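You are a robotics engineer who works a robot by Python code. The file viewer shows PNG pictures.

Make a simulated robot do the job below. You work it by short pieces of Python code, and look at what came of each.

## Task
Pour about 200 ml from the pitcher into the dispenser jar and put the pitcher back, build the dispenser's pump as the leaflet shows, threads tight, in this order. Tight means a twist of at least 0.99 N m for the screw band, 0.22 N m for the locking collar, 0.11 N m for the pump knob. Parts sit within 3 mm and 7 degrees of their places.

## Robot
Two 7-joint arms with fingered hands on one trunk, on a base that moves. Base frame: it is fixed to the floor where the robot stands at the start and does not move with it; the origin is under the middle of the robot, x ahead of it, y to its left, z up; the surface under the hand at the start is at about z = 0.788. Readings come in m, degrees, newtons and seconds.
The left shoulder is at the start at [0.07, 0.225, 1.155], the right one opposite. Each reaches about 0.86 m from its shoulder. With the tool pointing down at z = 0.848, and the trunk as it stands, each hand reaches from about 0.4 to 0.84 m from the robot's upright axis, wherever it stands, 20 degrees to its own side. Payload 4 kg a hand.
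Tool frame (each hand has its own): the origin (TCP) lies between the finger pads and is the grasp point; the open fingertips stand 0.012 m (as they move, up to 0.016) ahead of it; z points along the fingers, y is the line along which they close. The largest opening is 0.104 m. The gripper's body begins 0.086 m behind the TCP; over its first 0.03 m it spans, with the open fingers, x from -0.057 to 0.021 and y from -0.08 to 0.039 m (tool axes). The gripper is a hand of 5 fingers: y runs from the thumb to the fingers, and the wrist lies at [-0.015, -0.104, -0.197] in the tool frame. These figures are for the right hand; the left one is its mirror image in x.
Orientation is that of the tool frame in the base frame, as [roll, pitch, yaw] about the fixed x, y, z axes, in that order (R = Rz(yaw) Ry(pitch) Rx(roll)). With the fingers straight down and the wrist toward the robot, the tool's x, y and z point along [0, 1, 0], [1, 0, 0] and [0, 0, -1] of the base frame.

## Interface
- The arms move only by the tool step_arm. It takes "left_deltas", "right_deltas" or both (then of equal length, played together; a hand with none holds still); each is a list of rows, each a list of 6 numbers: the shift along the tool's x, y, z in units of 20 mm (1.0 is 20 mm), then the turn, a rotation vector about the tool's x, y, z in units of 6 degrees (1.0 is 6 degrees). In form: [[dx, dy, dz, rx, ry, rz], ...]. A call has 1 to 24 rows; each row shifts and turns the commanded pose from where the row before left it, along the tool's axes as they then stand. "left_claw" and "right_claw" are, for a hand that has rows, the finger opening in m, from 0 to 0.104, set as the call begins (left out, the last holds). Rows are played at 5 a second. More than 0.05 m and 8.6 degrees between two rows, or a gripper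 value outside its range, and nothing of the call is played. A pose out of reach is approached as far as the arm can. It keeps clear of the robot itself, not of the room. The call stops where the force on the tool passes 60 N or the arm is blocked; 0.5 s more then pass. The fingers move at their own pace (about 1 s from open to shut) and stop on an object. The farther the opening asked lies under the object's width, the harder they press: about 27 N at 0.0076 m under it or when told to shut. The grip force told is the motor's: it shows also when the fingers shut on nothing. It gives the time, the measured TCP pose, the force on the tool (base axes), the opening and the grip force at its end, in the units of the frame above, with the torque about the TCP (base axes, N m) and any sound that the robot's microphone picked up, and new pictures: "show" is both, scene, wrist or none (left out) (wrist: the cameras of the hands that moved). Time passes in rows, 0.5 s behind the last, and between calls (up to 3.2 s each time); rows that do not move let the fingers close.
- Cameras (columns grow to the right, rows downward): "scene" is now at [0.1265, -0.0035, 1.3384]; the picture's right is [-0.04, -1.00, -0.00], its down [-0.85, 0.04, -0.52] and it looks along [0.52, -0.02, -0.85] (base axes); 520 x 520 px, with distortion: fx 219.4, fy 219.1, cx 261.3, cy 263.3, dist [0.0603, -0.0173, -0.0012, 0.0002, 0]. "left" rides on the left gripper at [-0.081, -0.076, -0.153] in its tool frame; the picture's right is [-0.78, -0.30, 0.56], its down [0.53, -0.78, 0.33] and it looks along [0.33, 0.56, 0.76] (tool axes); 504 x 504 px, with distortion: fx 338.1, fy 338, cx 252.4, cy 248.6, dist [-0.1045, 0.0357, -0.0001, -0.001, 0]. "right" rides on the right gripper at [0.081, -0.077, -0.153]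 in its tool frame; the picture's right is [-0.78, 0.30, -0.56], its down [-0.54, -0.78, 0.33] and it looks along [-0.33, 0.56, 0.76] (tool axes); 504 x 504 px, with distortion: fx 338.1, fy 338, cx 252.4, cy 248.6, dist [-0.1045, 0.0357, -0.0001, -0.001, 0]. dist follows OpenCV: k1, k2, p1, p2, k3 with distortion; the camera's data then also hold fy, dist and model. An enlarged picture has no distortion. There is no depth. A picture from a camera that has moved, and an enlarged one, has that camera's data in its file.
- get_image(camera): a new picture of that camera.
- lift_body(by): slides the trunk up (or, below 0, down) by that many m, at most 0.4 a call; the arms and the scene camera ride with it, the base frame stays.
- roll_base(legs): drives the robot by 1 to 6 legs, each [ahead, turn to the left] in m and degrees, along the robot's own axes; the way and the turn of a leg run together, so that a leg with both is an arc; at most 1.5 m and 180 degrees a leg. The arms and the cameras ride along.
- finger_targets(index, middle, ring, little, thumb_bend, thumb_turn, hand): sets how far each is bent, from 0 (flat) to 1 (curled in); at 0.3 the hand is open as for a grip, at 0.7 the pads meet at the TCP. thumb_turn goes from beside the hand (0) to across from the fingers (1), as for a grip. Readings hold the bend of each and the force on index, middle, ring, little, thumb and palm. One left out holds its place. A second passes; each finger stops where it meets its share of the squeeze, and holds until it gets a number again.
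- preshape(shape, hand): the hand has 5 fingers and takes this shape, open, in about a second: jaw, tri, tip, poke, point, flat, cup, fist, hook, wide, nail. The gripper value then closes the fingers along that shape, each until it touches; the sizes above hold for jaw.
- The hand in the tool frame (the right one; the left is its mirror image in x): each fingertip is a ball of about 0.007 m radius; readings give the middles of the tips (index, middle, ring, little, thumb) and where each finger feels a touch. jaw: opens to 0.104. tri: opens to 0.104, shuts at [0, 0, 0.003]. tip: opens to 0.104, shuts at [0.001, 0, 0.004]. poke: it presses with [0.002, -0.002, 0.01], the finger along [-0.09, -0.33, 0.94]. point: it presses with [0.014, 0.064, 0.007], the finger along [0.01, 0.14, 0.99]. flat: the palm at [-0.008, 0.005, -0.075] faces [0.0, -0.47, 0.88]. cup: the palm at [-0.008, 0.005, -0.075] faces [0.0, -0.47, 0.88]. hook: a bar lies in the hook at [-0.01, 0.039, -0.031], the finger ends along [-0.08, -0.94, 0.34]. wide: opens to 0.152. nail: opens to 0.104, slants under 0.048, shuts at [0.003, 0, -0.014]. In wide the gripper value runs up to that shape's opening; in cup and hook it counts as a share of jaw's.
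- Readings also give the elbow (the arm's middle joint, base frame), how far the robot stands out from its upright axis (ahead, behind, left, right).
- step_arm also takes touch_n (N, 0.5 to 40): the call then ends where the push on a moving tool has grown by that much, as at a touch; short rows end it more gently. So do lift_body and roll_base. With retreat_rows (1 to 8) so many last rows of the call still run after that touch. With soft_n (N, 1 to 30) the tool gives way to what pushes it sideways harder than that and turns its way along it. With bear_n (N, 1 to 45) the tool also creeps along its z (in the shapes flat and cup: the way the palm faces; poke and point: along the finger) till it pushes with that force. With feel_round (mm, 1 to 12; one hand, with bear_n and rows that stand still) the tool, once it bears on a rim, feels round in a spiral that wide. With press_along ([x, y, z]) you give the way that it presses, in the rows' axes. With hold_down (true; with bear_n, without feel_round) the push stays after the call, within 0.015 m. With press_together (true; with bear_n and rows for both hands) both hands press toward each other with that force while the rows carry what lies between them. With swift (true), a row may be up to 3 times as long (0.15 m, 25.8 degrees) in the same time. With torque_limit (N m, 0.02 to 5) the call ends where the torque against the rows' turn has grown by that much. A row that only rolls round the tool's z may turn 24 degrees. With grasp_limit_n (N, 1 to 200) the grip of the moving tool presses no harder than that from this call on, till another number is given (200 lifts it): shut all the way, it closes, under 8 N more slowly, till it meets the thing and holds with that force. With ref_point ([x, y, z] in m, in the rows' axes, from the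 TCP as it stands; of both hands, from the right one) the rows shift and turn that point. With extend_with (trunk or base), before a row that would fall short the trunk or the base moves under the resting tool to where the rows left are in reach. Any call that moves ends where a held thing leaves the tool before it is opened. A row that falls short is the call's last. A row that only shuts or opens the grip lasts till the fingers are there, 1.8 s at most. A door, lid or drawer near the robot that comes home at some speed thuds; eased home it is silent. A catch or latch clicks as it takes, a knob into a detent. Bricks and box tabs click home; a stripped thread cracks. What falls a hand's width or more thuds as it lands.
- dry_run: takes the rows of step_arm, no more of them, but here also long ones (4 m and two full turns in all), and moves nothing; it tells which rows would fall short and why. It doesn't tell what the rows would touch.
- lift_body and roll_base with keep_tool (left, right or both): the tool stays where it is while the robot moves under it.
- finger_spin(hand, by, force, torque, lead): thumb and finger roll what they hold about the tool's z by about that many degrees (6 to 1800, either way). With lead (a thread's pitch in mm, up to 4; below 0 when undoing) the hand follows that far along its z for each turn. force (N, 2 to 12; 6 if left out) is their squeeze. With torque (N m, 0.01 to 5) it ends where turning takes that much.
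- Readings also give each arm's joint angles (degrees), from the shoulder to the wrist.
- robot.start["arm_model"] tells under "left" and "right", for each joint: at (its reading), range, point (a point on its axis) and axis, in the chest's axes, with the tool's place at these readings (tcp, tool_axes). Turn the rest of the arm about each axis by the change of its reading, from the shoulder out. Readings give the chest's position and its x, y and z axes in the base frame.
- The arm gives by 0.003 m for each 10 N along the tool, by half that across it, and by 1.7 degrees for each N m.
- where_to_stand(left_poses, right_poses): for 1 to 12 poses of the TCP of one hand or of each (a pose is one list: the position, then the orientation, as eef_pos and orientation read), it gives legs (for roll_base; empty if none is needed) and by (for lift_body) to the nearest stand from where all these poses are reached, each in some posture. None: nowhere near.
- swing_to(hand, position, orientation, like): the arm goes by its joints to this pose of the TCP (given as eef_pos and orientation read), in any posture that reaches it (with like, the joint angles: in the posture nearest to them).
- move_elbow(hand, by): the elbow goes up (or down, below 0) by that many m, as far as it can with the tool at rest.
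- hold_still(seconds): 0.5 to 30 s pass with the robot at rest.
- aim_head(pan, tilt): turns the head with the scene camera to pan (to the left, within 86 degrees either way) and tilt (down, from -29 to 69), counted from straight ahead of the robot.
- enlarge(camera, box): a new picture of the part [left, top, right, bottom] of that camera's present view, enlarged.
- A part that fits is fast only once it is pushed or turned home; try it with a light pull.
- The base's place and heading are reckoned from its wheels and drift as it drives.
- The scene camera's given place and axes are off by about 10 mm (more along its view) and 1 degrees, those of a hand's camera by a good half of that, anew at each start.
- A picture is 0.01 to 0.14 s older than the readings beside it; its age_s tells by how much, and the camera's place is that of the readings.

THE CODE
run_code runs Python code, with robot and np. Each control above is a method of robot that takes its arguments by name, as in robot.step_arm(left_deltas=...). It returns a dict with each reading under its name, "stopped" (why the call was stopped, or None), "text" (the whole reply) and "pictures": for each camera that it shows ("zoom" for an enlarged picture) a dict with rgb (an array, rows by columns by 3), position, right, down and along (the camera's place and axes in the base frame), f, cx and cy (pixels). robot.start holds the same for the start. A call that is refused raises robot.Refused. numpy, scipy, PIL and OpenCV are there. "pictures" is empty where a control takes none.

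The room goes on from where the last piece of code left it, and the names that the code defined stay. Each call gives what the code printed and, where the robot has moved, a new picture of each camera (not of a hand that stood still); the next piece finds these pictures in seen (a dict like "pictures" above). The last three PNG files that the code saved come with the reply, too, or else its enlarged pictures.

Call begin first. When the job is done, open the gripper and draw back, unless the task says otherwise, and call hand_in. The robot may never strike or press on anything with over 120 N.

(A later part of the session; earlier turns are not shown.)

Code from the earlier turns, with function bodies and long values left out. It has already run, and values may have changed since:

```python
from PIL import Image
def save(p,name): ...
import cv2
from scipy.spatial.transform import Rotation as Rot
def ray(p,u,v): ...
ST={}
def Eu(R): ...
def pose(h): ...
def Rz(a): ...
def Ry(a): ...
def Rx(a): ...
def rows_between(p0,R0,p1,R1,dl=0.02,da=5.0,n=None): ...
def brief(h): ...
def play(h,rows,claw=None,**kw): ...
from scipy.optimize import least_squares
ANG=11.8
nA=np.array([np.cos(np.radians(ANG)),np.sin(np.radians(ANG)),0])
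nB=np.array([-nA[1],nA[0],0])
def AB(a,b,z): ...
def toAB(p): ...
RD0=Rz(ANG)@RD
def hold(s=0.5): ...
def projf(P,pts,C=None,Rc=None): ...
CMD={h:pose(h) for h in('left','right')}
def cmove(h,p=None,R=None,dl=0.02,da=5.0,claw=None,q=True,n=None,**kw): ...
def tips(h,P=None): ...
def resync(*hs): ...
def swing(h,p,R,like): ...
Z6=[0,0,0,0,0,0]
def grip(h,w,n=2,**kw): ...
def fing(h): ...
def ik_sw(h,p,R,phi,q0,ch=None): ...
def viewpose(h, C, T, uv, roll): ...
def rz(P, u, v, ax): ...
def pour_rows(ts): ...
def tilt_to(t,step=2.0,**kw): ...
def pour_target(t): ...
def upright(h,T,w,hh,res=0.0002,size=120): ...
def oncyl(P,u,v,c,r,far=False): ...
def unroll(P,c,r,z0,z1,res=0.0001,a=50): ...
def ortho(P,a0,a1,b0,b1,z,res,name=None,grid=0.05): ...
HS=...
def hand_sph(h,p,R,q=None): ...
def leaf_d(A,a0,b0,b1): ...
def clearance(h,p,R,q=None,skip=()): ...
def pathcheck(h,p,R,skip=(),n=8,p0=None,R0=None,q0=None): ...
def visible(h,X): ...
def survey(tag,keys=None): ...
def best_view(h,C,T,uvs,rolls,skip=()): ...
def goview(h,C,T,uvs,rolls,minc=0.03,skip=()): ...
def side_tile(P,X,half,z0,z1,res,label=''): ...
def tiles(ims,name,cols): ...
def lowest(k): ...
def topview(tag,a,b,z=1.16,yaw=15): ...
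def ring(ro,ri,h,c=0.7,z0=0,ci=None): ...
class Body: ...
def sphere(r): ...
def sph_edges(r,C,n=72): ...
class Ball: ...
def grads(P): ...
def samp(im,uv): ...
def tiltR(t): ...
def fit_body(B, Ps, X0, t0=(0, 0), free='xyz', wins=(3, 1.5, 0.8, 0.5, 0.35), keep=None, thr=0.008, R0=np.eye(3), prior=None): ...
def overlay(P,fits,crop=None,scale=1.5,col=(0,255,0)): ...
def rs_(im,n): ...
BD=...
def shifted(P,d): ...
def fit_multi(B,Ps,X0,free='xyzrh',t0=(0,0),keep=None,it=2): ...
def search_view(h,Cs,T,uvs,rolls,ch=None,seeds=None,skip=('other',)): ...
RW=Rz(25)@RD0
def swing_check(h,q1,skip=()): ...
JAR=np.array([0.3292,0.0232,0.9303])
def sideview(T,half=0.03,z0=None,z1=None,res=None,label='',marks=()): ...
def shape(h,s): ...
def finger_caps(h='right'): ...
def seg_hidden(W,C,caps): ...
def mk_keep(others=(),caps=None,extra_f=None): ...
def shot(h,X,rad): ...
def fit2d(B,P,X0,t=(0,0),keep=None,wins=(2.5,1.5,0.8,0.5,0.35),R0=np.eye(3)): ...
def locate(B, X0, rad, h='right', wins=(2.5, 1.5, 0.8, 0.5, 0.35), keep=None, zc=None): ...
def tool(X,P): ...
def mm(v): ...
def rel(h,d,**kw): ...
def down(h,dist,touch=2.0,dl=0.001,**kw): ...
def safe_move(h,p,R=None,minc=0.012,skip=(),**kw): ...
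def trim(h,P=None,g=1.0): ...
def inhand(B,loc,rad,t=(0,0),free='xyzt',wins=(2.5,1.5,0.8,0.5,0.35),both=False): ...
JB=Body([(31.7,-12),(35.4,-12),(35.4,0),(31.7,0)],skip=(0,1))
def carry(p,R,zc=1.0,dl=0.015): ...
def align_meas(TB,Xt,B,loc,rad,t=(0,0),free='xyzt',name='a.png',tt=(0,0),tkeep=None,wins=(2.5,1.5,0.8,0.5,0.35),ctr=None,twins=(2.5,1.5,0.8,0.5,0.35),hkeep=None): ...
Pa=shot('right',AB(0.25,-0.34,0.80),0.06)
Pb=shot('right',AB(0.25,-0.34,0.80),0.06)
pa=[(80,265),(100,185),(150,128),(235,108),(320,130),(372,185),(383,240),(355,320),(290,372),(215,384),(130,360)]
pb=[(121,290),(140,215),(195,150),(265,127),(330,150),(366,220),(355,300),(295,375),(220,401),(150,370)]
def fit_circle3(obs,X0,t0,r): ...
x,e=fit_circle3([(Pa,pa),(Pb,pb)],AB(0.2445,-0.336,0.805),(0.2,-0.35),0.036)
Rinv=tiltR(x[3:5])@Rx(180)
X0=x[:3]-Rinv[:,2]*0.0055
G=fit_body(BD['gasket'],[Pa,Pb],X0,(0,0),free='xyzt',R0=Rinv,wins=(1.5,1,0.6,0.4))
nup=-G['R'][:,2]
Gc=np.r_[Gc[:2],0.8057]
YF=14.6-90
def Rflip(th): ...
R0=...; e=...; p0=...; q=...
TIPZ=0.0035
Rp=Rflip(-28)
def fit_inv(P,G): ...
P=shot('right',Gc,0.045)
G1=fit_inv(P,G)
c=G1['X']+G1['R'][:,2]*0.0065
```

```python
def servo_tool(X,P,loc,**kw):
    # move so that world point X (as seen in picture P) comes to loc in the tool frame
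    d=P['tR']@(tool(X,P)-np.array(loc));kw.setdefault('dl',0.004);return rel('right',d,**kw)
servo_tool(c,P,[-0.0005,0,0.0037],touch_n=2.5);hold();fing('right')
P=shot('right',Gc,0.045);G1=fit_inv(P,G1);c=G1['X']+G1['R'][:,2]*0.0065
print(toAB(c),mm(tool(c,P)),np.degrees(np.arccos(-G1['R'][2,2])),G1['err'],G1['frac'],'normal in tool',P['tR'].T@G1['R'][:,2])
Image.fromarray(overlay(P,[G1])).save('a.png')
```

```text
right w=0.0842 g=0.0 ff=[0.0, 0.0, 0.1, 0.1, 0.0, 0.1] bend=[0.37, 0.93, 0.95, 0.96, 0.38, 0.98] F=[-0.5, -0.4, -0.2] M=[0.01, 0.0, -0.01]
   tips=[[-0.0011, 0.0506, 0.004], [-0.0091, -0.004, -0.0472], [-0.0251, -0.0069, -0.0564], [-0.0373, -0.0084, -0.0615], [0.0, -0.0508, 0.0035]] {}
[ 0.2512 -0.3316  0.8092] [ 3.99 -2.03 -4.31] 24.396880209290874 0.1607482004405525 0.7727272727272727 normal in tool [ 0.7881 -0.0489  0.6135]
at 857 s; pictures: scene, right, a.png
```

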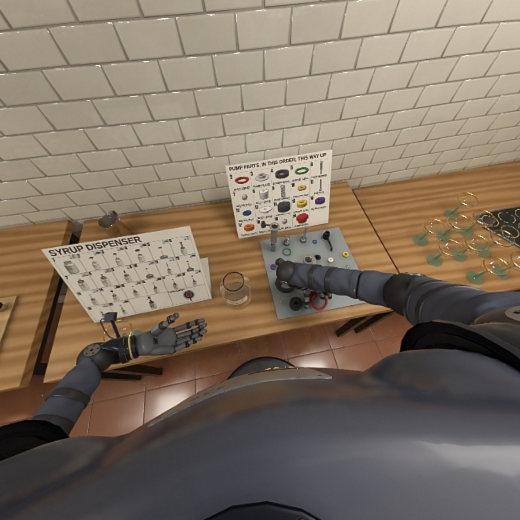

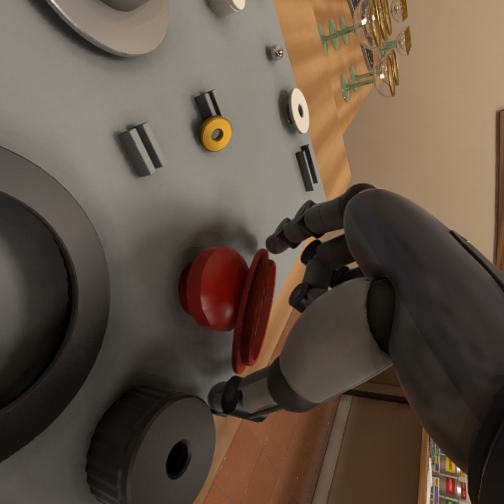

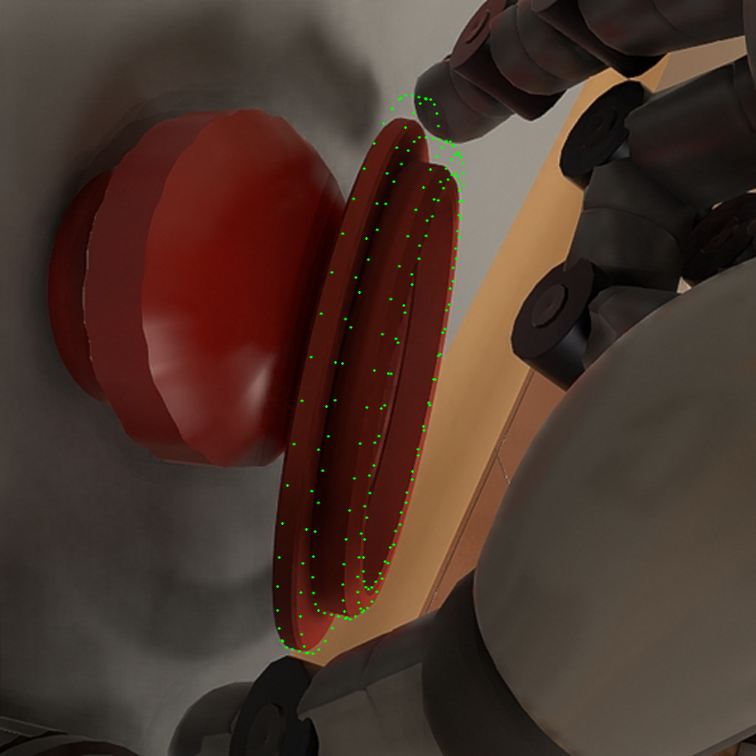

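```python
def refit(P,Xref,t):
    w=Xref-P['position'];w/=np.linalg.norm(w)
    return fit_body(BD['gasket'],[P],Xref,t,free='xyzt',R0=Rinv,wins=(1.5,1,0.6,0.4),prior=lambda x:np.array([(x[:3]-Xref)@w*2e3]))
G2=refit(P,G['X']+[0,0,0.0005],G['t']);c=G2['X']+G2['R'][:,2]*0.0065;n=G2['R'][:,2]
print(toAB(c),mm(tool(c,P)),P['tR'].T@n,G2['err'],G2['frac'])
T=tips('right',P)[[0,4]];print('tip dist',mm((T-c)@n))
im=overlay(P,[G2]);
for t in T:
    u=(projf(P,t)[0]+.5)*1.5;cv2.circle(im,(int(u[0]),int(u[1])),int(0.0065*P['f']/np.linalg.norm(t-P['position'])*1.5),(255,255,0),1)
Image.fromarray(im).save('a.png')
```

```text
[ 0.2441 -0.3356  0.8041] [-0.57  0.06  3.81] [ 0.7811 -0.033   0.6236] 0.1925728430369795 0.6870967741935484
tip dist [-1.96  1.93]
at 857 s; pictures: a.png
```

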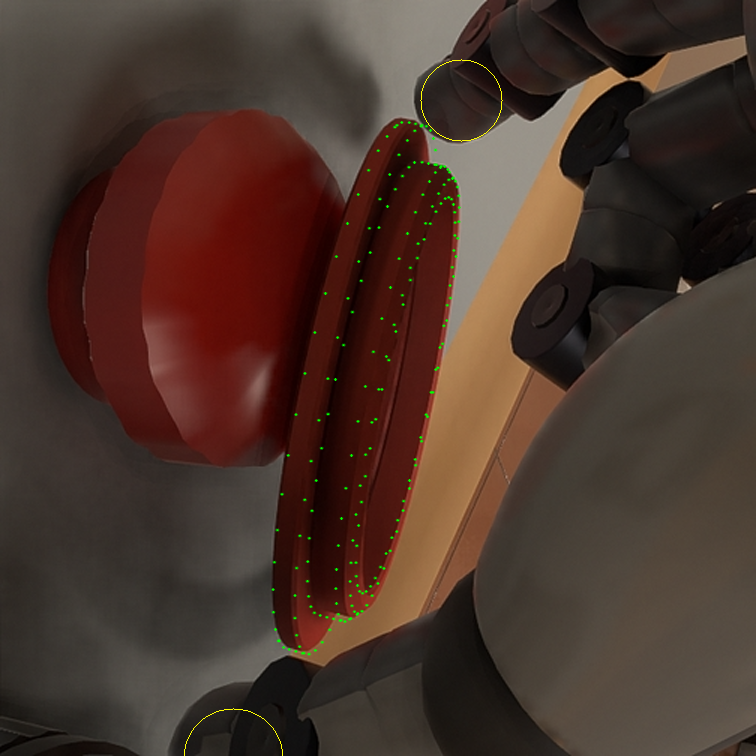

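```python
u=T[0]-T[1];u/=np.linalg.norm(u);ax=np.cross(u,n);ax/=np.linalg.norm(ax);dR=Rot.from_rotvec(ax*(-np.arcsin(u@n))).as_matrix()
print((dR@u)@n)
p0,R0=CMD['right'];pc=p0+R0@np.array([0,0,0.0037]);cmove('right',pc+dR@(p0-pc),dR@R0)
grip('right',0.0,n=4,grasp_limit_n=5)
rel('right',[0,0,0.02],dl=0.004);fing('right')
P=shot('right',Gc+[0,0,0.02],0.045);G3=refit(P,G2['X']+[0,0,0.02],G2['t']);c=G3['X']+G3['R'][:,2]*0.0065;n=G3['R'][:,2]
print(mm(tool(c,P)),P['tR'].T@n,G3['err'],G3['frac']);T=tips('right',P)[[0,4]];print('tip dist',mm((T-c)@n))
Image.fromarray(overlay(P,[G3])).save('a.png')
```

```text
2.7312792504362247e-17
  right w=0.0655 g=4.9 ff=[4.9, 0.1, 0.1, 0.0, 5.0, 0.0] bend=[0.45, 0.99, 1.0, 1.0, 0.44, 1.0] F=[-0.5, 0.2, 0.0] M=[0.0, 0.04, 0.01]
   tips=[[-0.0001, 0.0386, 0.0038], [-0.0092, -0.0029, -0.0569], [-0.025, -0.0074, -0.0629], [-0.0359, -0.0069, -0.0676], [-0.0004, -0.0426, 0.0031]] {'right_touch': [[0.0014, 0.035, 0.0027], None, None, None, [0.0004, -0.0354, 0.0029]]}
  right w=0.0655 g=5.0 ff=[5.0, 0.0, 0.1, 0.0, 5.0, 0.1] bend=[0.45, 1.0, 1.0, 1.0, 0.44, 1.0] F=[-0.3, 0.2, 0.0] M=[0.03, 0.01, -0.02]
   tips=[[-0.0001, 0.0386, 0.0038], [-0.0089, -0.0023, -0.057], [-0.0249, -0.0056, -0.064], [-0.0375, -0.0062, -0.0691], [-0.0004, -0.0426, 0.0031]] {'right_touch': [[0.0013, 0.0348, 0.0025], None, None, None, [0.0005, -0.0359, 0.0034]]}
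[-0.27 -0.62  3.01] [ 0.7777 -0.0047  0.6286] 0.14004458951643728 0.6708074534161491
tip dist [0.45 0.16]
at 864 s; pictures: scene, right, a.png
```

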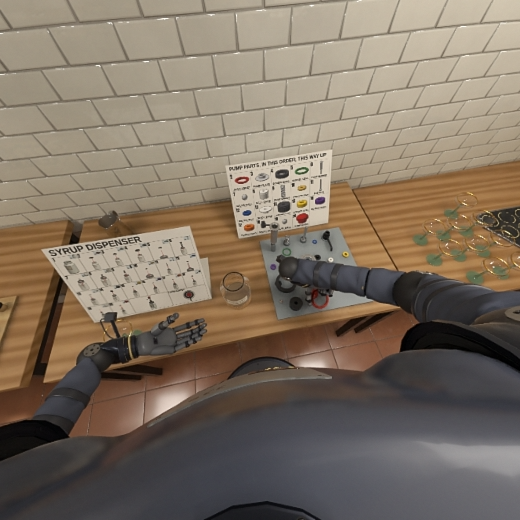

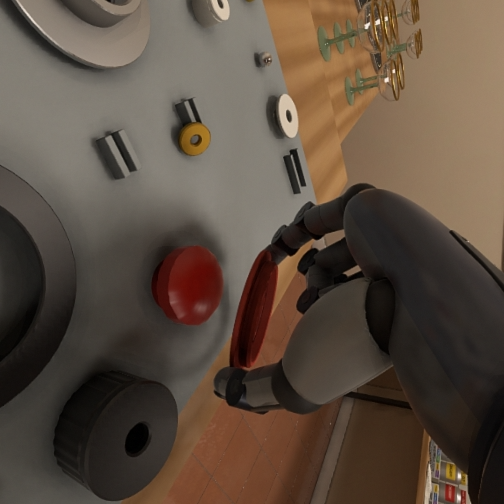

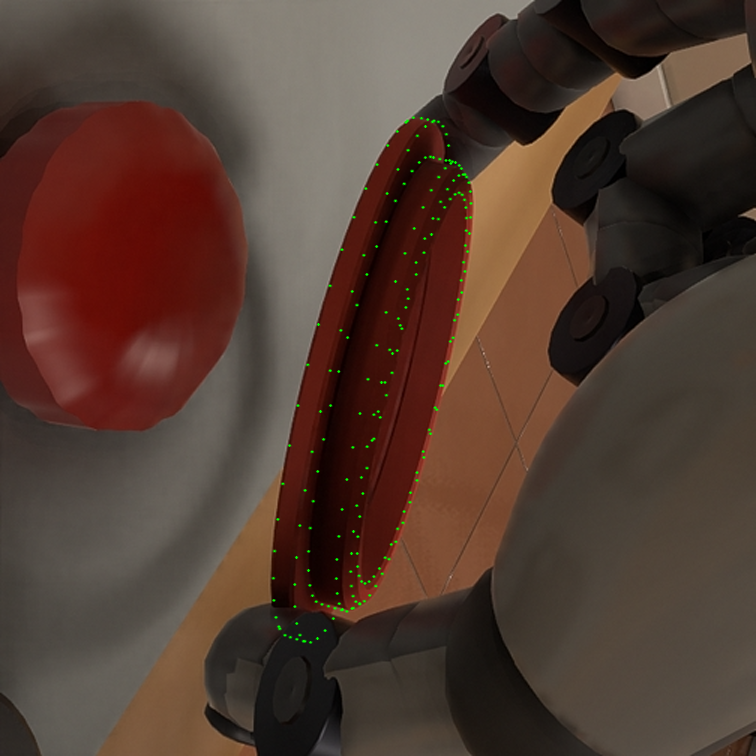

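```python
Rf=lambda yaw,th: Rz(yaw)@RD0@Ry(th)
seq=[(np.r_[CMD['right'][0][:2],0.862],CMD['right'][1]),(AB(0.257,-0.385,0.855),Rf(-25,5)),(AB(0.257,-0.388,0.842),Rf(0,58))]
for p,R in seq:
    print(pathcheck('right',p,R,skip=('table','knob'),n=4))
    safe_move('right',p,R,skip=('table','knob'),dl=0.012,da=5,minc=0.0)
fing('right')
down('right',0.022,touch=1.8,dl=0.001);fing('right')
P=shot('right',pose('right')[0],0.05);save(P,'a.png')
```

```text
((np.float64(0.009), 'collar'), np.float64(0.0), array([  29.,   31.,  -70.,   86.,   26., -112.,  118.]))
((np.float64(0.042), 'collar'), np.float64(0.0), array([ 19.,  62., -81., 107., -11., -55., 117.]))
((np.float64(0.069), 'plate'), np.float64(0.0), array([ -6.,  45., -29.,  57., -25.,  50., 116.]))
  right w=0.0646 g=4.7 ff=[4.6, 0.2, 0.1, 0.0, 4.6, 0.0] bend=[0.45, 1.0, 1.0, 1.0, 0.44, 1.0] F=[-0.5, 0.3, 0.1] M=[0.01, 0.0, 0.0]
   tips=[[-0.0001, 0.0386, 0.0038], [-0.0089, -0.0023, -0.057], [-0.025, -0.0044, -0.0637], [-0.0375, -0.0062, -0.0691], [0.0, -0.0424, 0.003]] {'right_touch': [[-0.0004, 0.035, 0.0033], None, None, None, [0.0005, -0.0356, 0.003]]}
  down: hit=False z=0.8215 F=[0.2, -0.4, 1.4] ff=[4.8, 0.1, 0.0, 0.0, 4.8, 0.0]
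  right w=0.0643 g=4.8 ff=[4.8, 0.1, 0.0, 0.0, 4.8, 0.0] bend=[0.45, 1.0, 1.0, 1.0, 0.44, 1.0] F=[0.2, -0.4, 1.4] M=[0.0, -0.01, 0.0]
   tips=[[-0.0001, 0.0386, 0.0038], [-0.0089, -0.0023, -0.057], [-0.025, -0.0044, -0.0637], [-0.0375, -0.0062, -0.0691], [0.0, -0.0424, 0.003]] {'right_touch': [[-0.0006, 0.0343, 0.0028], None, None, None, [-0.0003, -0.0359, 0.0026]]}
at 881 s; pictures: scene, right, a.png
```

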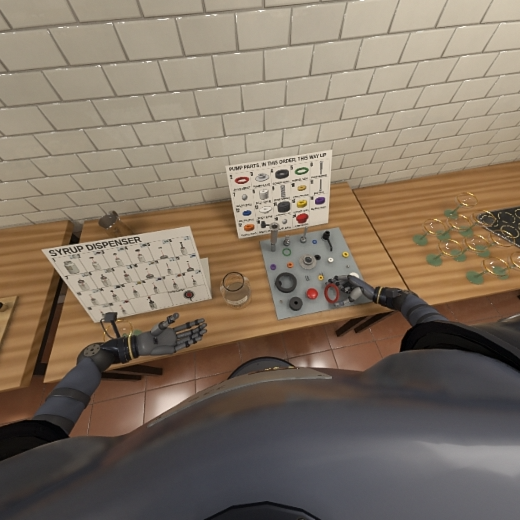

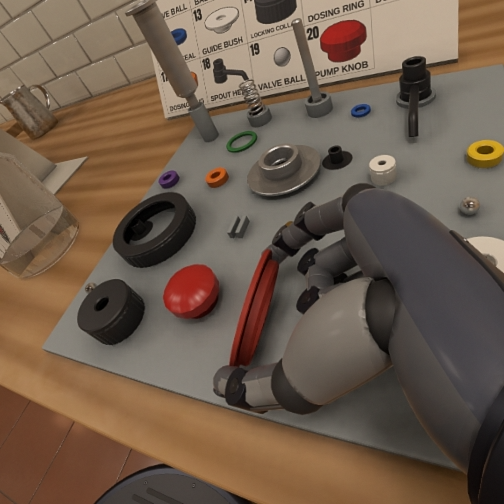

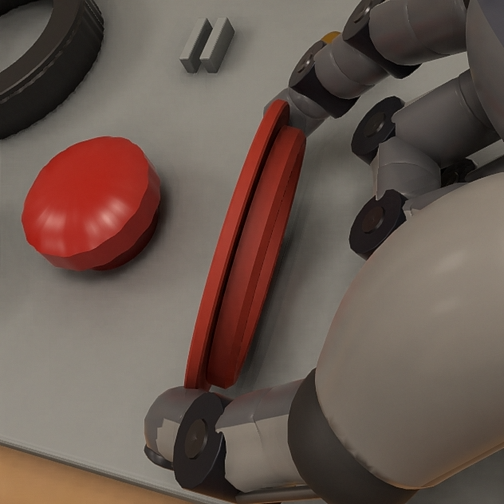

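```python
p0,R0=CMD['right'];pc0=p0+R0@np.array([0,0,0.0033]);ph0=np.radians(58)
hgt=lambda f: max(0.036*np.sin(f)+0.0015*np.cos(f),0.0296*np.sin(f)+0.0065*np.cos(f))
print(pc0[2]-0.7895,hgt(ph0))
rows=[];pp,RR=p0,R0
for t in np.linspace(0,1,23)[1:]:
    f=ph0+(np.radians(12)-ph0)*t;R=Rf(0,58*(1-t))
    pc=pc0-nB*0.033*(np.cos(f)-np.cos(ph0));pc[2]=0.7895+hgt(f)+(pc0[2]-0.7895-hgt(ph0))*(1-t)
    p=pc-R@np.array([0,0,0.0033]);rows+=rows_between(pp,RR,p,R,n=1);pp,RR=p,R
r=play('right',rows,touch_n=6);CMD['right']=(pp,RR)
if r['stopped']: resync('right')
fing('right');brief('right')
P=shot('right',pose('right')[0],0.05);save(P,'a.png')
```

```text
0.028751266428030386 0.03132461035798114
  ! ['stopped in row 12 (right hand): the held thing left the tool; the commanded pose is now the measured one']
  STOP stopped in row 12 (right hand): the held thing left the tool; the commanded pose is now the measured one
  right w=0.038 g=0.1 ff=[0.0, 0.1, 0.1, 0.0, 0.0, 0.0] bend=[0.57, 0.93, 0.95, 0.96, 0.54, 1.0] F=[0.2, 0.4, 0.9] M=[-0.01, 0.0, 0.03]
   tips=[[0.0, 0.0235, 0.0031], [-0.0089, -0.004, -0.0483], [-0.0256, -0.0071, -0.0552], [-0.0366, -0.0077, -0.0617], [0.0002, -0.0274, 0.0029]] {}
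right: t=885.5 p=[ 0.333  -0.3361  0.8152] o=[179.9, -31.3, 101.9] F=[0.2, 0.4, 0.9] M=[-0.01, 0.0, 0.03] w=0.038 g=0.1 ff=[0.0, 0.1, 0.1, 0.0, 0.0, 0.0] q=[-17.4, 43.1, -15.7, 77.3, -69.6, 24.6, 137.7] el=[0.0214, -0.5199, 1.1772]
at 886 s; pictures: scene, right, a.png
```

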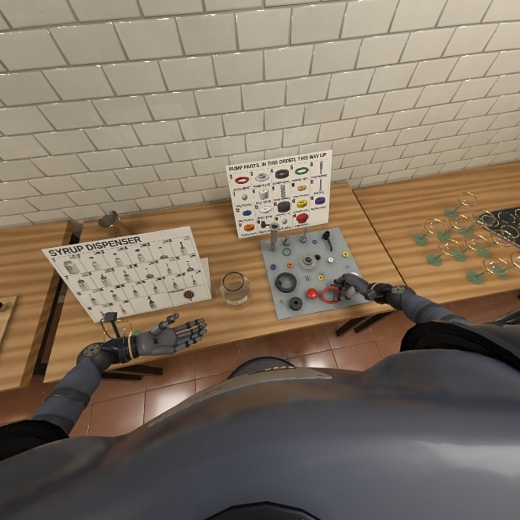

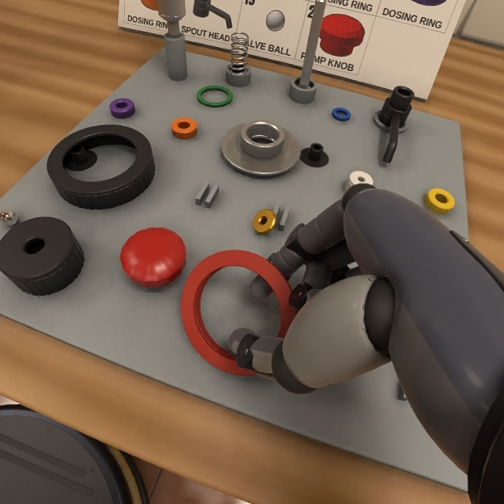

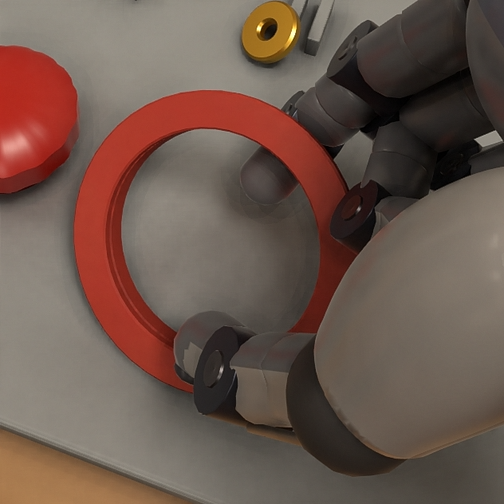

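```python
resync('right')
rel('right',[0,0,-0.005],dl=0.002,touch_n=3)
for w in(0.05,0.062,0.074,0.086,0.098):
    play('right',[Z6]*2,claw=w)
fing('right')
```

```text
right w=0.0917 g=0.0 ff=[0.0, 0.0, 0.0, 0.0, 0.0, 0.0] bend=[0.32, 0.93, 0.95, 0.96, 0.35, 0.98] F=[0.3, 0.6, -0.1] M=[-0.01, 0.0, 0.02]
   tips=[[-0.0006, 0.0558, 0.003], [-0.0094, -0.0039, -0.047], [-0.0251, -0.007, -0.0546], [-0.0361, -0.0076, -0.0625], [-0.0005, -0.0564, 0.002]] {}
at 900 s; pictures: scene, right
```

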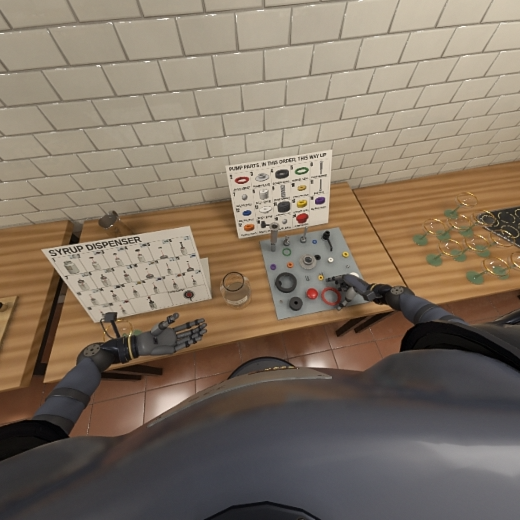

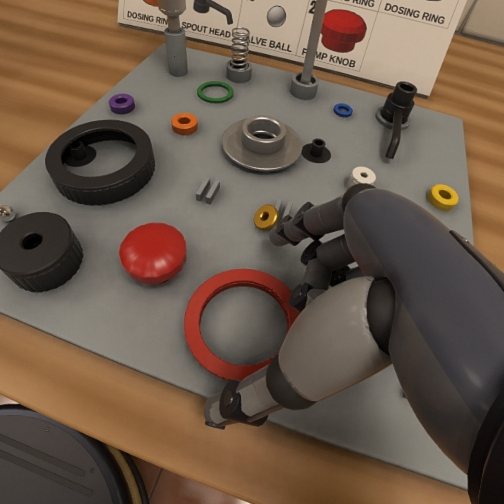

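```python
rel('right',[0,0,0.06],dl=0.012);rel('right',[0,0,0.08],dl=0.02)
ph=AB(0.28,-0.36,1.0);q1,e=ik_sw('right',ph,RW,65,[30,70,-70,120,20,-45,60]);print(q1.round(),e,swing_check('right',q1))
if swing_check('right',q1)[0]>0.03: swing('right',ph,RW,q1)
shape('right','tri');play('right',[Z6]*2,claw=0.088)
RG=Rz(5)@RD0@Rx(-2.5)
Xg=AB(0.252,-0.385,0.7893)
safe_move('right',np.r_[Xg[:2],0.835],RG,skip=('table',));hold()
F=locate(BD['gasket'],Xg,0.05,wins=(8,5,3,1.5,0.8,0.5,0.35));print(toAB(F['X']),F['err'],F['frac']);brief('right')
Image.fromarray(overlay(F['P'],[F])).save('a.png')
```

```text
[-22.  49.  -1. 124.  44. -54.   0.] 6.270967817555984e-16 (np.float64(0.132), 'table')
[] None
right: t=909.3 p=[ 0.3483 -0.2941  1.0007] o=[-179.9, 0.2, 126.9] F=[0.6, 0.7, -1.3] M=[0.0, 0.01, -0.01] w=0.0917 g=0.1 ff=[0.1, 0.1, 0.0, 0.1, 0.0, 0.1] q=[-22.2, 50.0, -1.5, 123.9, 43.4, -53.3, 1.4] el=[0.0185, -0.5503, 1.209]
[ 0.2539 -0.3904  0.7893] 0.24349679726066994 0.9678899082568807
right: t=916.2 p=[ 0.325  -0.3255  0.8347] o=[177.8, 0.0, 106.9] F=[0.3, 0.5, 0.0] M=[0.0, 0.03, 0.0] w=0.0853 g=0.0 ff=[0.1, 0.1, 0.0, 0.1, 0.1, 0.0] q=[-26.8, 27.4, -2.9, 100.6, 20.6, -32.3, 5.1] el=[-0.0513, -0.4623, 1.1433]
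at 917 s; pictures: scene, right, a.png
```

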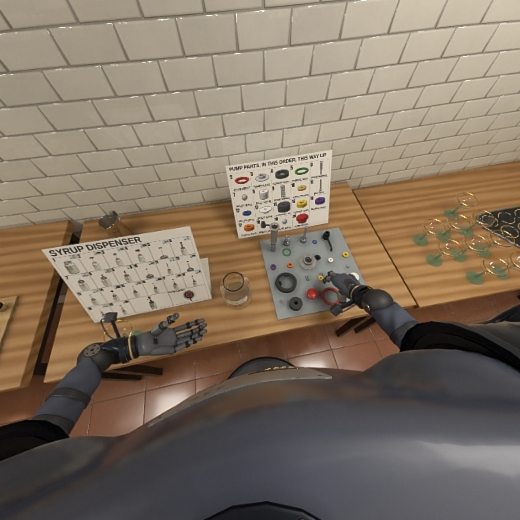

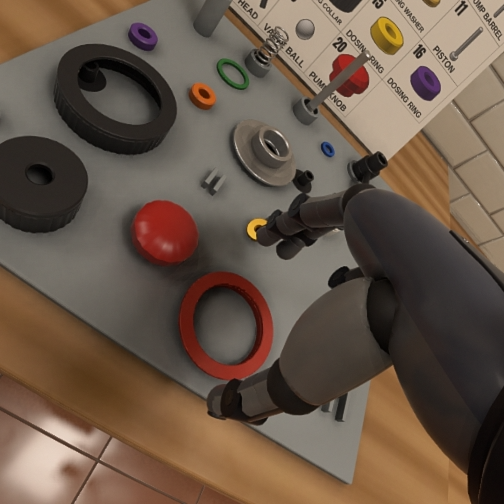

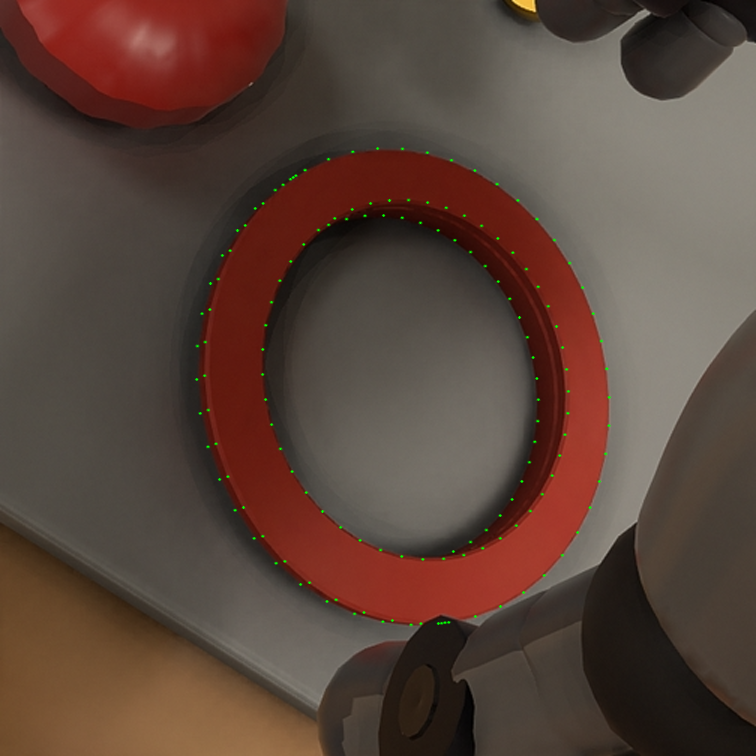

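```python
trim('right',F['P'],0.6)
cmove('right',np.r_[F['X'][:2]+(RG@np.array([0,0.0015,0]))[:2],0.807],RG,dl=0.008)
down('right',0.01,touch=2.0,dl=0.0005);rel('right',[0,0,-0.0012]);hold(1);print(ST['right_mean force'],pose('right')[0]);fing('right')
grip('right',0.0,n=4,grasp_limit_n=5)
rel('right',[0,0,0.010],dl=0.002)
def tipdist(H,zmid,idx=(0,1,4)):
    c=H['X']+H['R'][:,2]*zmid;return mm((tips('right',H['P'])[list(idx)]-c)@H['R'][:,2])
for i in range(3):
    hold(5 if i else 0.5);H=inhand(BD['gasket'],[0,-0.0015,0.0105],0.045,wins=(1.5,0.8,0.5,0.35));print('tips above mid-plane',tipdist(H,0.0065))
fing('right');Image.fromarray(overlay(H['P'],[H])).save('a.png')
```

```text
['stopped in row 19 (right hand): the force on the tool changed by as much as was asked; the commanded pose now ']
  down: hit=True z=0.8002 F=[-1.2, -0.2, 1.2] ff=[0.0, 0.0, 0.0, 0.1, 1.1, 0.1]
[-0.62, -0.46, 2.06] [ 0.33   -0.3295  0.7993]
  right w=0.0881 g=0.1 ff=[0.0, 0.0, 0.1, 0.0, 2.6, 0.0] bend=[0.37, 0.36, 0.95, 0.96, 0.36, 0.98] F=[0.5, -0.1, 3.3] M=[-0.05, 0.13, -0.01]
   tips=[[0.0085, 0.0512, 0.0038], [-0.0093, 0.0514, 0.0042], [-0.0247, -0.0075, -0.055], [-0.0365, -0.0077, -0.0609], [0.0002, -0.0522, 0.0026]] {'right_touch': [None, None, None, None, [-0.0001, -0.05, 0.0085]]}
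  right w=0.0661 g=5.0 ff=[1.6, 1.5, 0.1, 0.1, 6.9, 0.0] bend=[0.48, 0.48, 0.99, 1.0, 0.42, 0.99] F=[-1.7, -0.5, 2.8] M=[-0.02, 0.13, 0.02]
   tips=[[0.0076, 0.0358, 0.0041], [-0.0091, 0.0361, 0.0033], [-0.0236, -0.0071, -0.0617], [-0.036, -0.0068, -0.067], [0.0001, -0.0462, 0.0028]] {'right_touch': [[0.0072, 0.0301, 0.0044], [-0.0096, 0.0308, 0.0034], None, None, [-0.0007, -0.0436, 0.0071]]}
  in hand [-2.82 -0.38 14.56] tilt [ 1.8 -3. ] err 0.166 frac 0.77
tips above mid-plane [3.3  4.58 5.89]
  in hand [-2.94 -0.73 14.46] tilt [-2.4 -1.3] err 0.163 frac 0.76
tips above mid-plane [5.63 5.99 3.58]
  in hand [-2.95 -0.72 14.47] tilt [-2.4 -1.3] err 0.169 frac 0.79
tips above mid-plane [5.65 6.01 3.59]
  right w=0.0677 g=5.0 ff=[2.4, 2.3, 0.0, 0.0, 4.8, 0.1] bend=[0.47, 0.47, 1.0, 1.0, 0.41, 0.99] F=[0.1, 0.4, 0.2] M=[-0.01, 0.0, -0.02]
   tips=[[0.0076, 0.0358, 0.0041], [-0.0084, 0.0375, 0.0031], [-0.0252, -0.0055, -0.0634], [-0.0357, -0.0061, -0.0691], [0.0006, -0.0451, 0.0029]] {'right_touch': [[0.0069, 0.0305, 0.0039], [-0.009, 0.0309, 0.0038], None, None, [-0.0015, -0.0392, 0.0027]]}
at 944 s; pictures: scene, right, a.png
```

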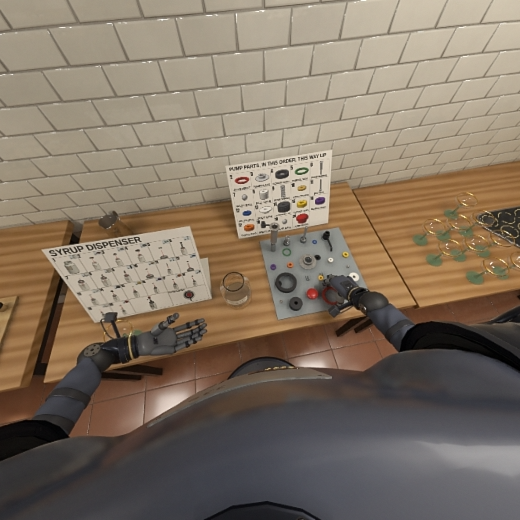

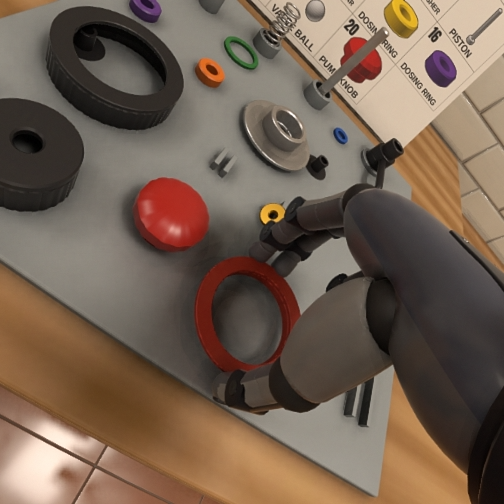

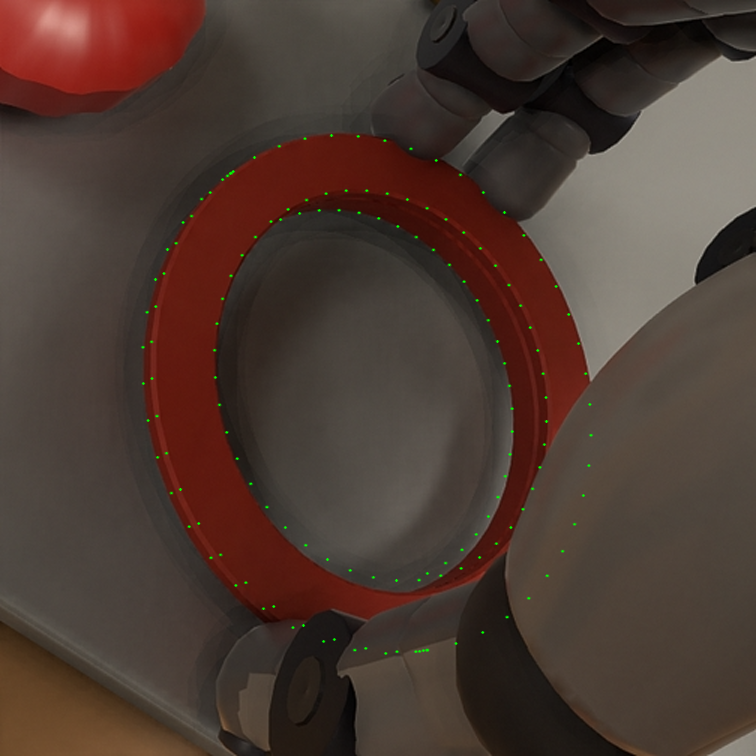

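```python
def inhand(B,loc,rad,t=(0,0),free='xyzt',wins=(4,2.5,1.5,0.8),both=False):
    p,R=pose('right');X0=p+R@np.array(loc);zc=[0,0,B.p[:,1].mean()]
    Ps=[shot('right',X0+zc,rad)]+([shot('left',X0+zc,rad)] if both else [])
    X0=Ps[0]['tp']+Ps[0]['tR']@np.array(loc)
    F=fit2d(B,Ps[0],X0,t,keep=mk_keep(),wins=wins);w=F['X']-Ps[0]['position'];w/=np.linalg.norm(w);X1=F['X'].copy()
    F=fit_body(B,Ps,X1,t,free=free,wins=(1.2,0.8,0.5,0.35),keep=mk_keep(),prior=lambda x:np.array([(x[:3]-X1)@w*300]));F['P']=Ps[0];F['Ps']=Ps;F['loc']=tool(F['X'],Ps[0])
    print('  in hand',mm(F['loc']),'tilt',np.degrees(F['t']).round(1),'err %.3f frac %.2f'%(F['err'],F['frac']));return F
H=inhand(BD['gasket'],[0,-0.0045,0.010],0.045);print(tipdist(H,0.0065))
Rc=Rz(20)@tiltR(-H['t'])@CMD['right'][1]
carry(JAR+[0,0,0.008]-Rc@H['loc'],Rc,zc=0.97,dl=0.012);fing('right')
A=align_meas(JB,JAR,BD['gasket'],H['loc'],0.045)
```

```text
in hand [-1.28 -3.27 10.41] tilt [-0.6 -1. ] err 0.126 frac 0.85
[ 1.2   2.07 -0.36]
  right w=0.0677 g=4.6 ff=[2.3, 2.4, 0.0, 0.0, 4.7, 0.1] bend=[0.47, 0.47, 1.0, 1.0, 0.41, 0.99] F=[0.4, 0.2, -0.3] M=[0.03, 0.01, 0.0]
   tips=[[0.0076, 0.0358, 0.0041], [-0.0084, 0.0375, 0.0031], [-0.0252, -0.0055, -0.0634], [-0.0357, -0.0061, -0.0691], [0.0006, -0.0451, 0.0029]] {'right_touch': [[0.0075, 0.031, 0.0039], [-0.0083, 0.0312, 0.0041], None, None, [-0.001, -0.0385, 0.0031]]}
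  target [0.3303 0.0242 0.9295] res [0.68 0.68] err [0.17, 0.17] | held-target mm [-0.31 -1.62  8.79] tilt [0.3 0.4] res [0.75 0.75] err 0.14 frac 0.79 loc [-1.02 -3.69  9.68]
at 963 s; pictures: scene, right, a.png
```

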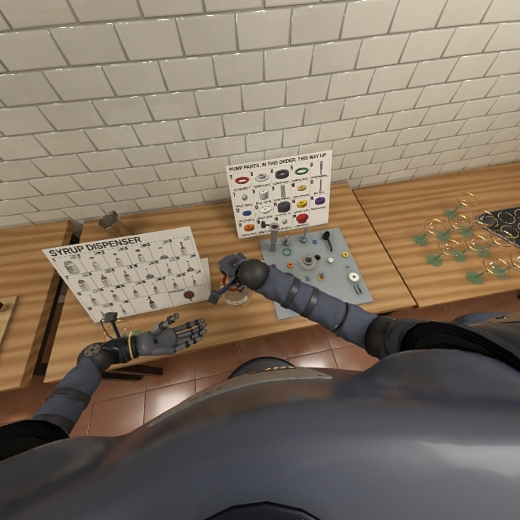

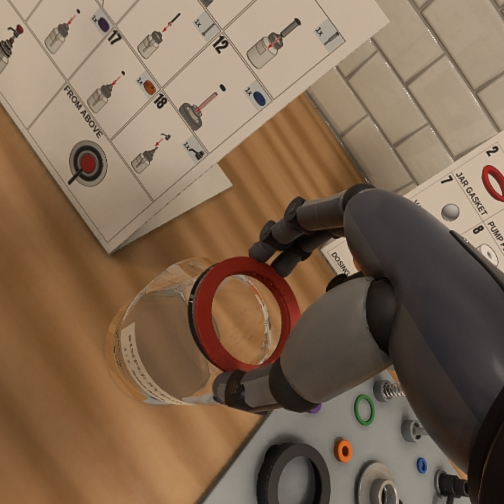

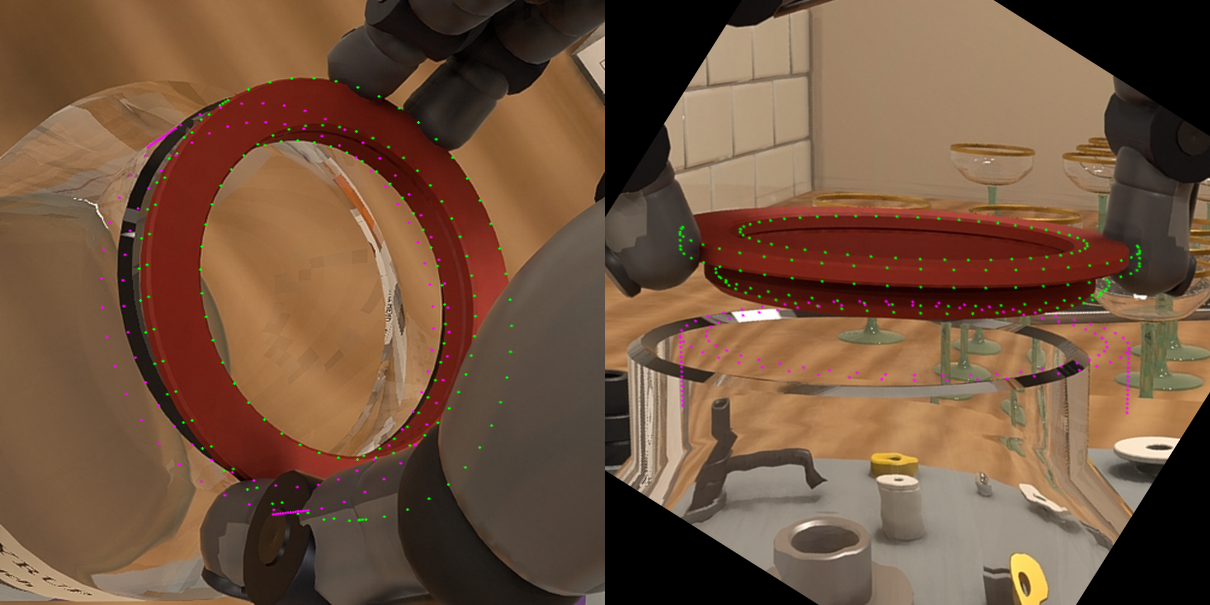

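```python
JAR=JAR+nA*0.0074+[0,0,-0.001]
A=align_meas(JB,JAR,BD['gasket'],A['loc'],0.045,twins=(4,2.5,1.5,0.8,0.5,0.35))
```

```text
target [0.3359 0.0252 0.9271] res [0.07 0.07] err [0.2, 0.23] | held-target mm [-5.2  -2.37 11.53] tilt [0.4 0.3] res [0.36 0.36] err 0.12 frac 0.84 loc [-1.09 -3.62  9.79]
at 966 s; pictures: scene, a.png
```

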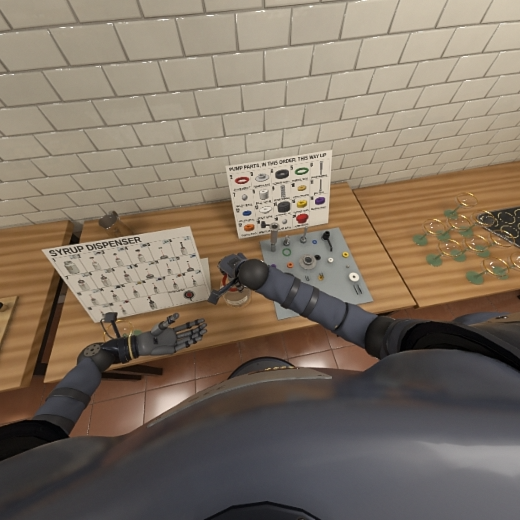

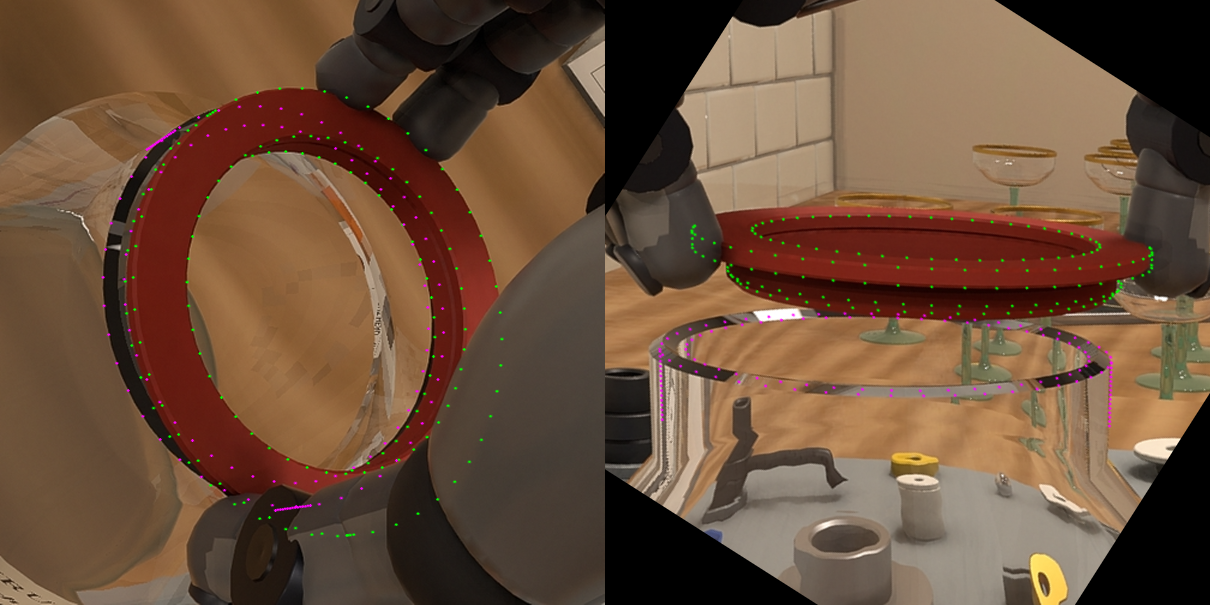

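```python
JB=Body([(32,-12),(36,-12),(36,0),(32,0)],skip=(0,1))
JAR=A['T']['X']+nA*0.0008+[0,0,0.0005]
A=align_meas(JB,JAR,BD['gasket'],A['loc'],0.045,name=None);JAR=A['T']['X']
rel('right',-A['d']+[0,0,0.007],dl=0.003)
A=align_meas(JB,JAR,BD['gasket'],A['loc'],0.045)
```

```text
target [0.3369 0.0251 0.9266] res [0.35 0.35] err [0.03, 0.09] | held-target mm [-5.87 -2.14 11.69] tilt [0.3 0.4] res [0.06 0.06] err 0.16 frac 0.85 loc [-1.17 -3.48 10.11]
  target [0.3365 0.0254 0.9266] res [0.65 0.65] err [0.07, 0.05] | held-target mm [-0.57  0.36  6.53] tilt [0.4 0.3] res [0.09 0.09] err 0.13 frac 0.84 loc [-1.11 -3.64  9.87]
at 974 s; pictures: scene, right, a.png
```

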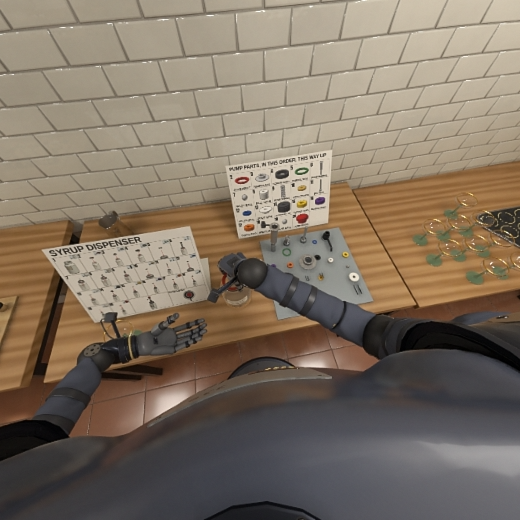

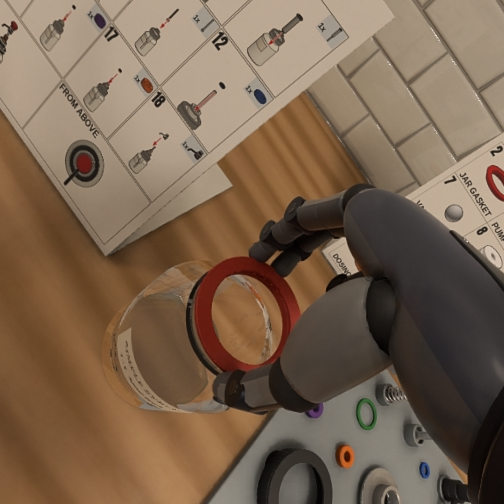

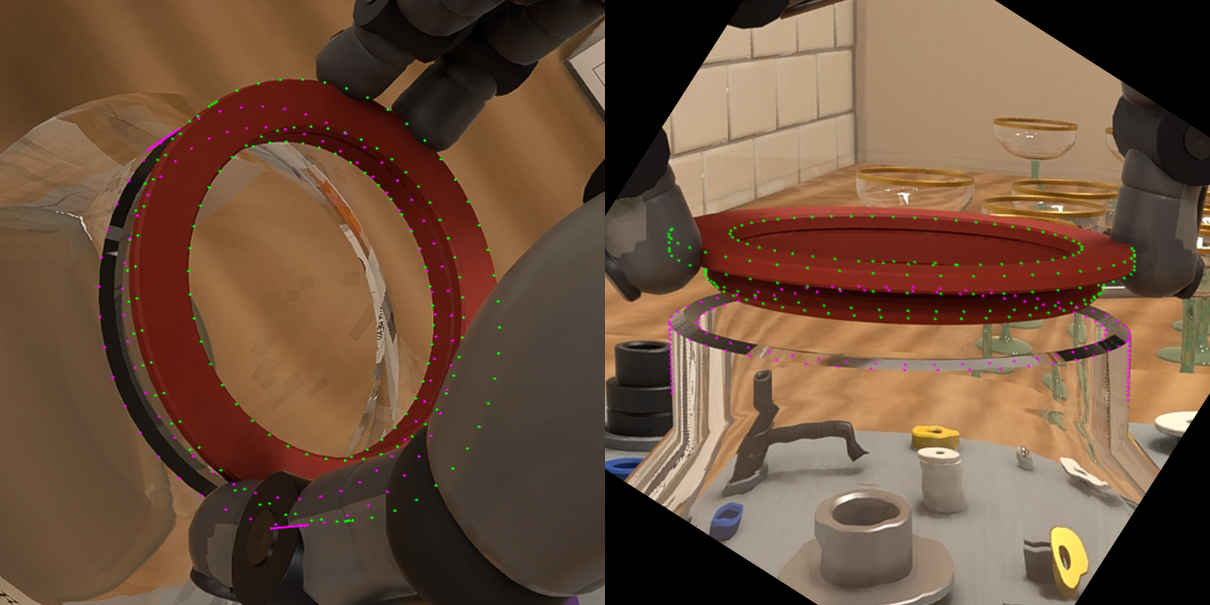

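```python
JAR=A['T']['X'];z0=pose('right')[0][2]
rel('right',np.r_[-A['d'][:2],0])
down('right',A['d'][2]+0.0055,touch=2.0,dl=0.0006);print('sank',z0-pose('right')[0][2]);fing('right')
grip('right',0.085,n=3)
rel('right',[0,0,0.035],dl=0.006)
def check(B,X0,rad,others=(),name='a.png',free='xyzt',TB=None,Xt=None,wins=(2,1.2,0.8,0.5,0.35),hkeep=None,tkeep=None):
    hold();p,R=pose('right');return align_meas(TB,Xt,B,R.T@(np.array(X0)-p),rad,name=name,free=free,wins=wins,hkeep=hkeep,tkeep=tkeep)
A=check(BD['gasket'],JAR-[0,0,0.005],0.045,TB=JB,Xt=JAR,hkeep=lambda W,L,P:L[:,2]>0.0045)
```

```text
down: hit=False z=0.9317 F=[0.1, -1.4, 0.5] ff=[2.1, 2.1, 0.0, 0.0, 4.7, 0.0]
sank 0.011099999999999999
  right w=0.0676 g=5.1 ff=[2.1, 2.1, 0.0, 0.0, 4.7, 0.0] bend=[0.48, 0.47, 1.0, 1.0, 0.41, 0.99] F=[0.1, -1.4, 0.5] M=[0.03, -0.02, 0.02]
   tips=[[0.0076, 0.0358, 0.0041], [-0.0084, 0.0375, 0.0031], [-0.0252, -0.0055, -0.0634], [-0.0357, -0.0061, -0.0691], [0.0006, -0.0451, 0.0029]] {'right_touch': [[0.0073, 0.0309, 0.0037], [-0.0089, 0.0314, 0.0043], None, None, [-0.0014, -0.0386, 0.0044]]}
  right w=0.0854 g=0.0 ff=[0.1, 0.1, 0.1, 0.0, 0.0, 0.0] bend=[0.37, 0.38, 0.95, 0.96, 0.37, 0.98] F=[0.1, -0.4, -0.8] M=[-0.02, 0.0, 0.01]
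   tips=[[0.0088, 0.0496, 0.0037], [-0.0095, 0.0497, 0.004], [-0.0247, -0.0068, -0.0563], [-0.0359, -0.0084, -0.0619], [-0.0003, -0.0504, 0.0034]] {}
  target [0.3365 0.0256 0.9268] res [0.53 0.53] err [0.04, 0.03] | held-target mm [-0.27 -0.09 -5.81] tilt [0.3 0.4] res [0.01 0.01] err 0.15 frac 0.97 loc [-2.1  -5.39 44.22]
at 988 s; pictures: scene, right, a.png
```

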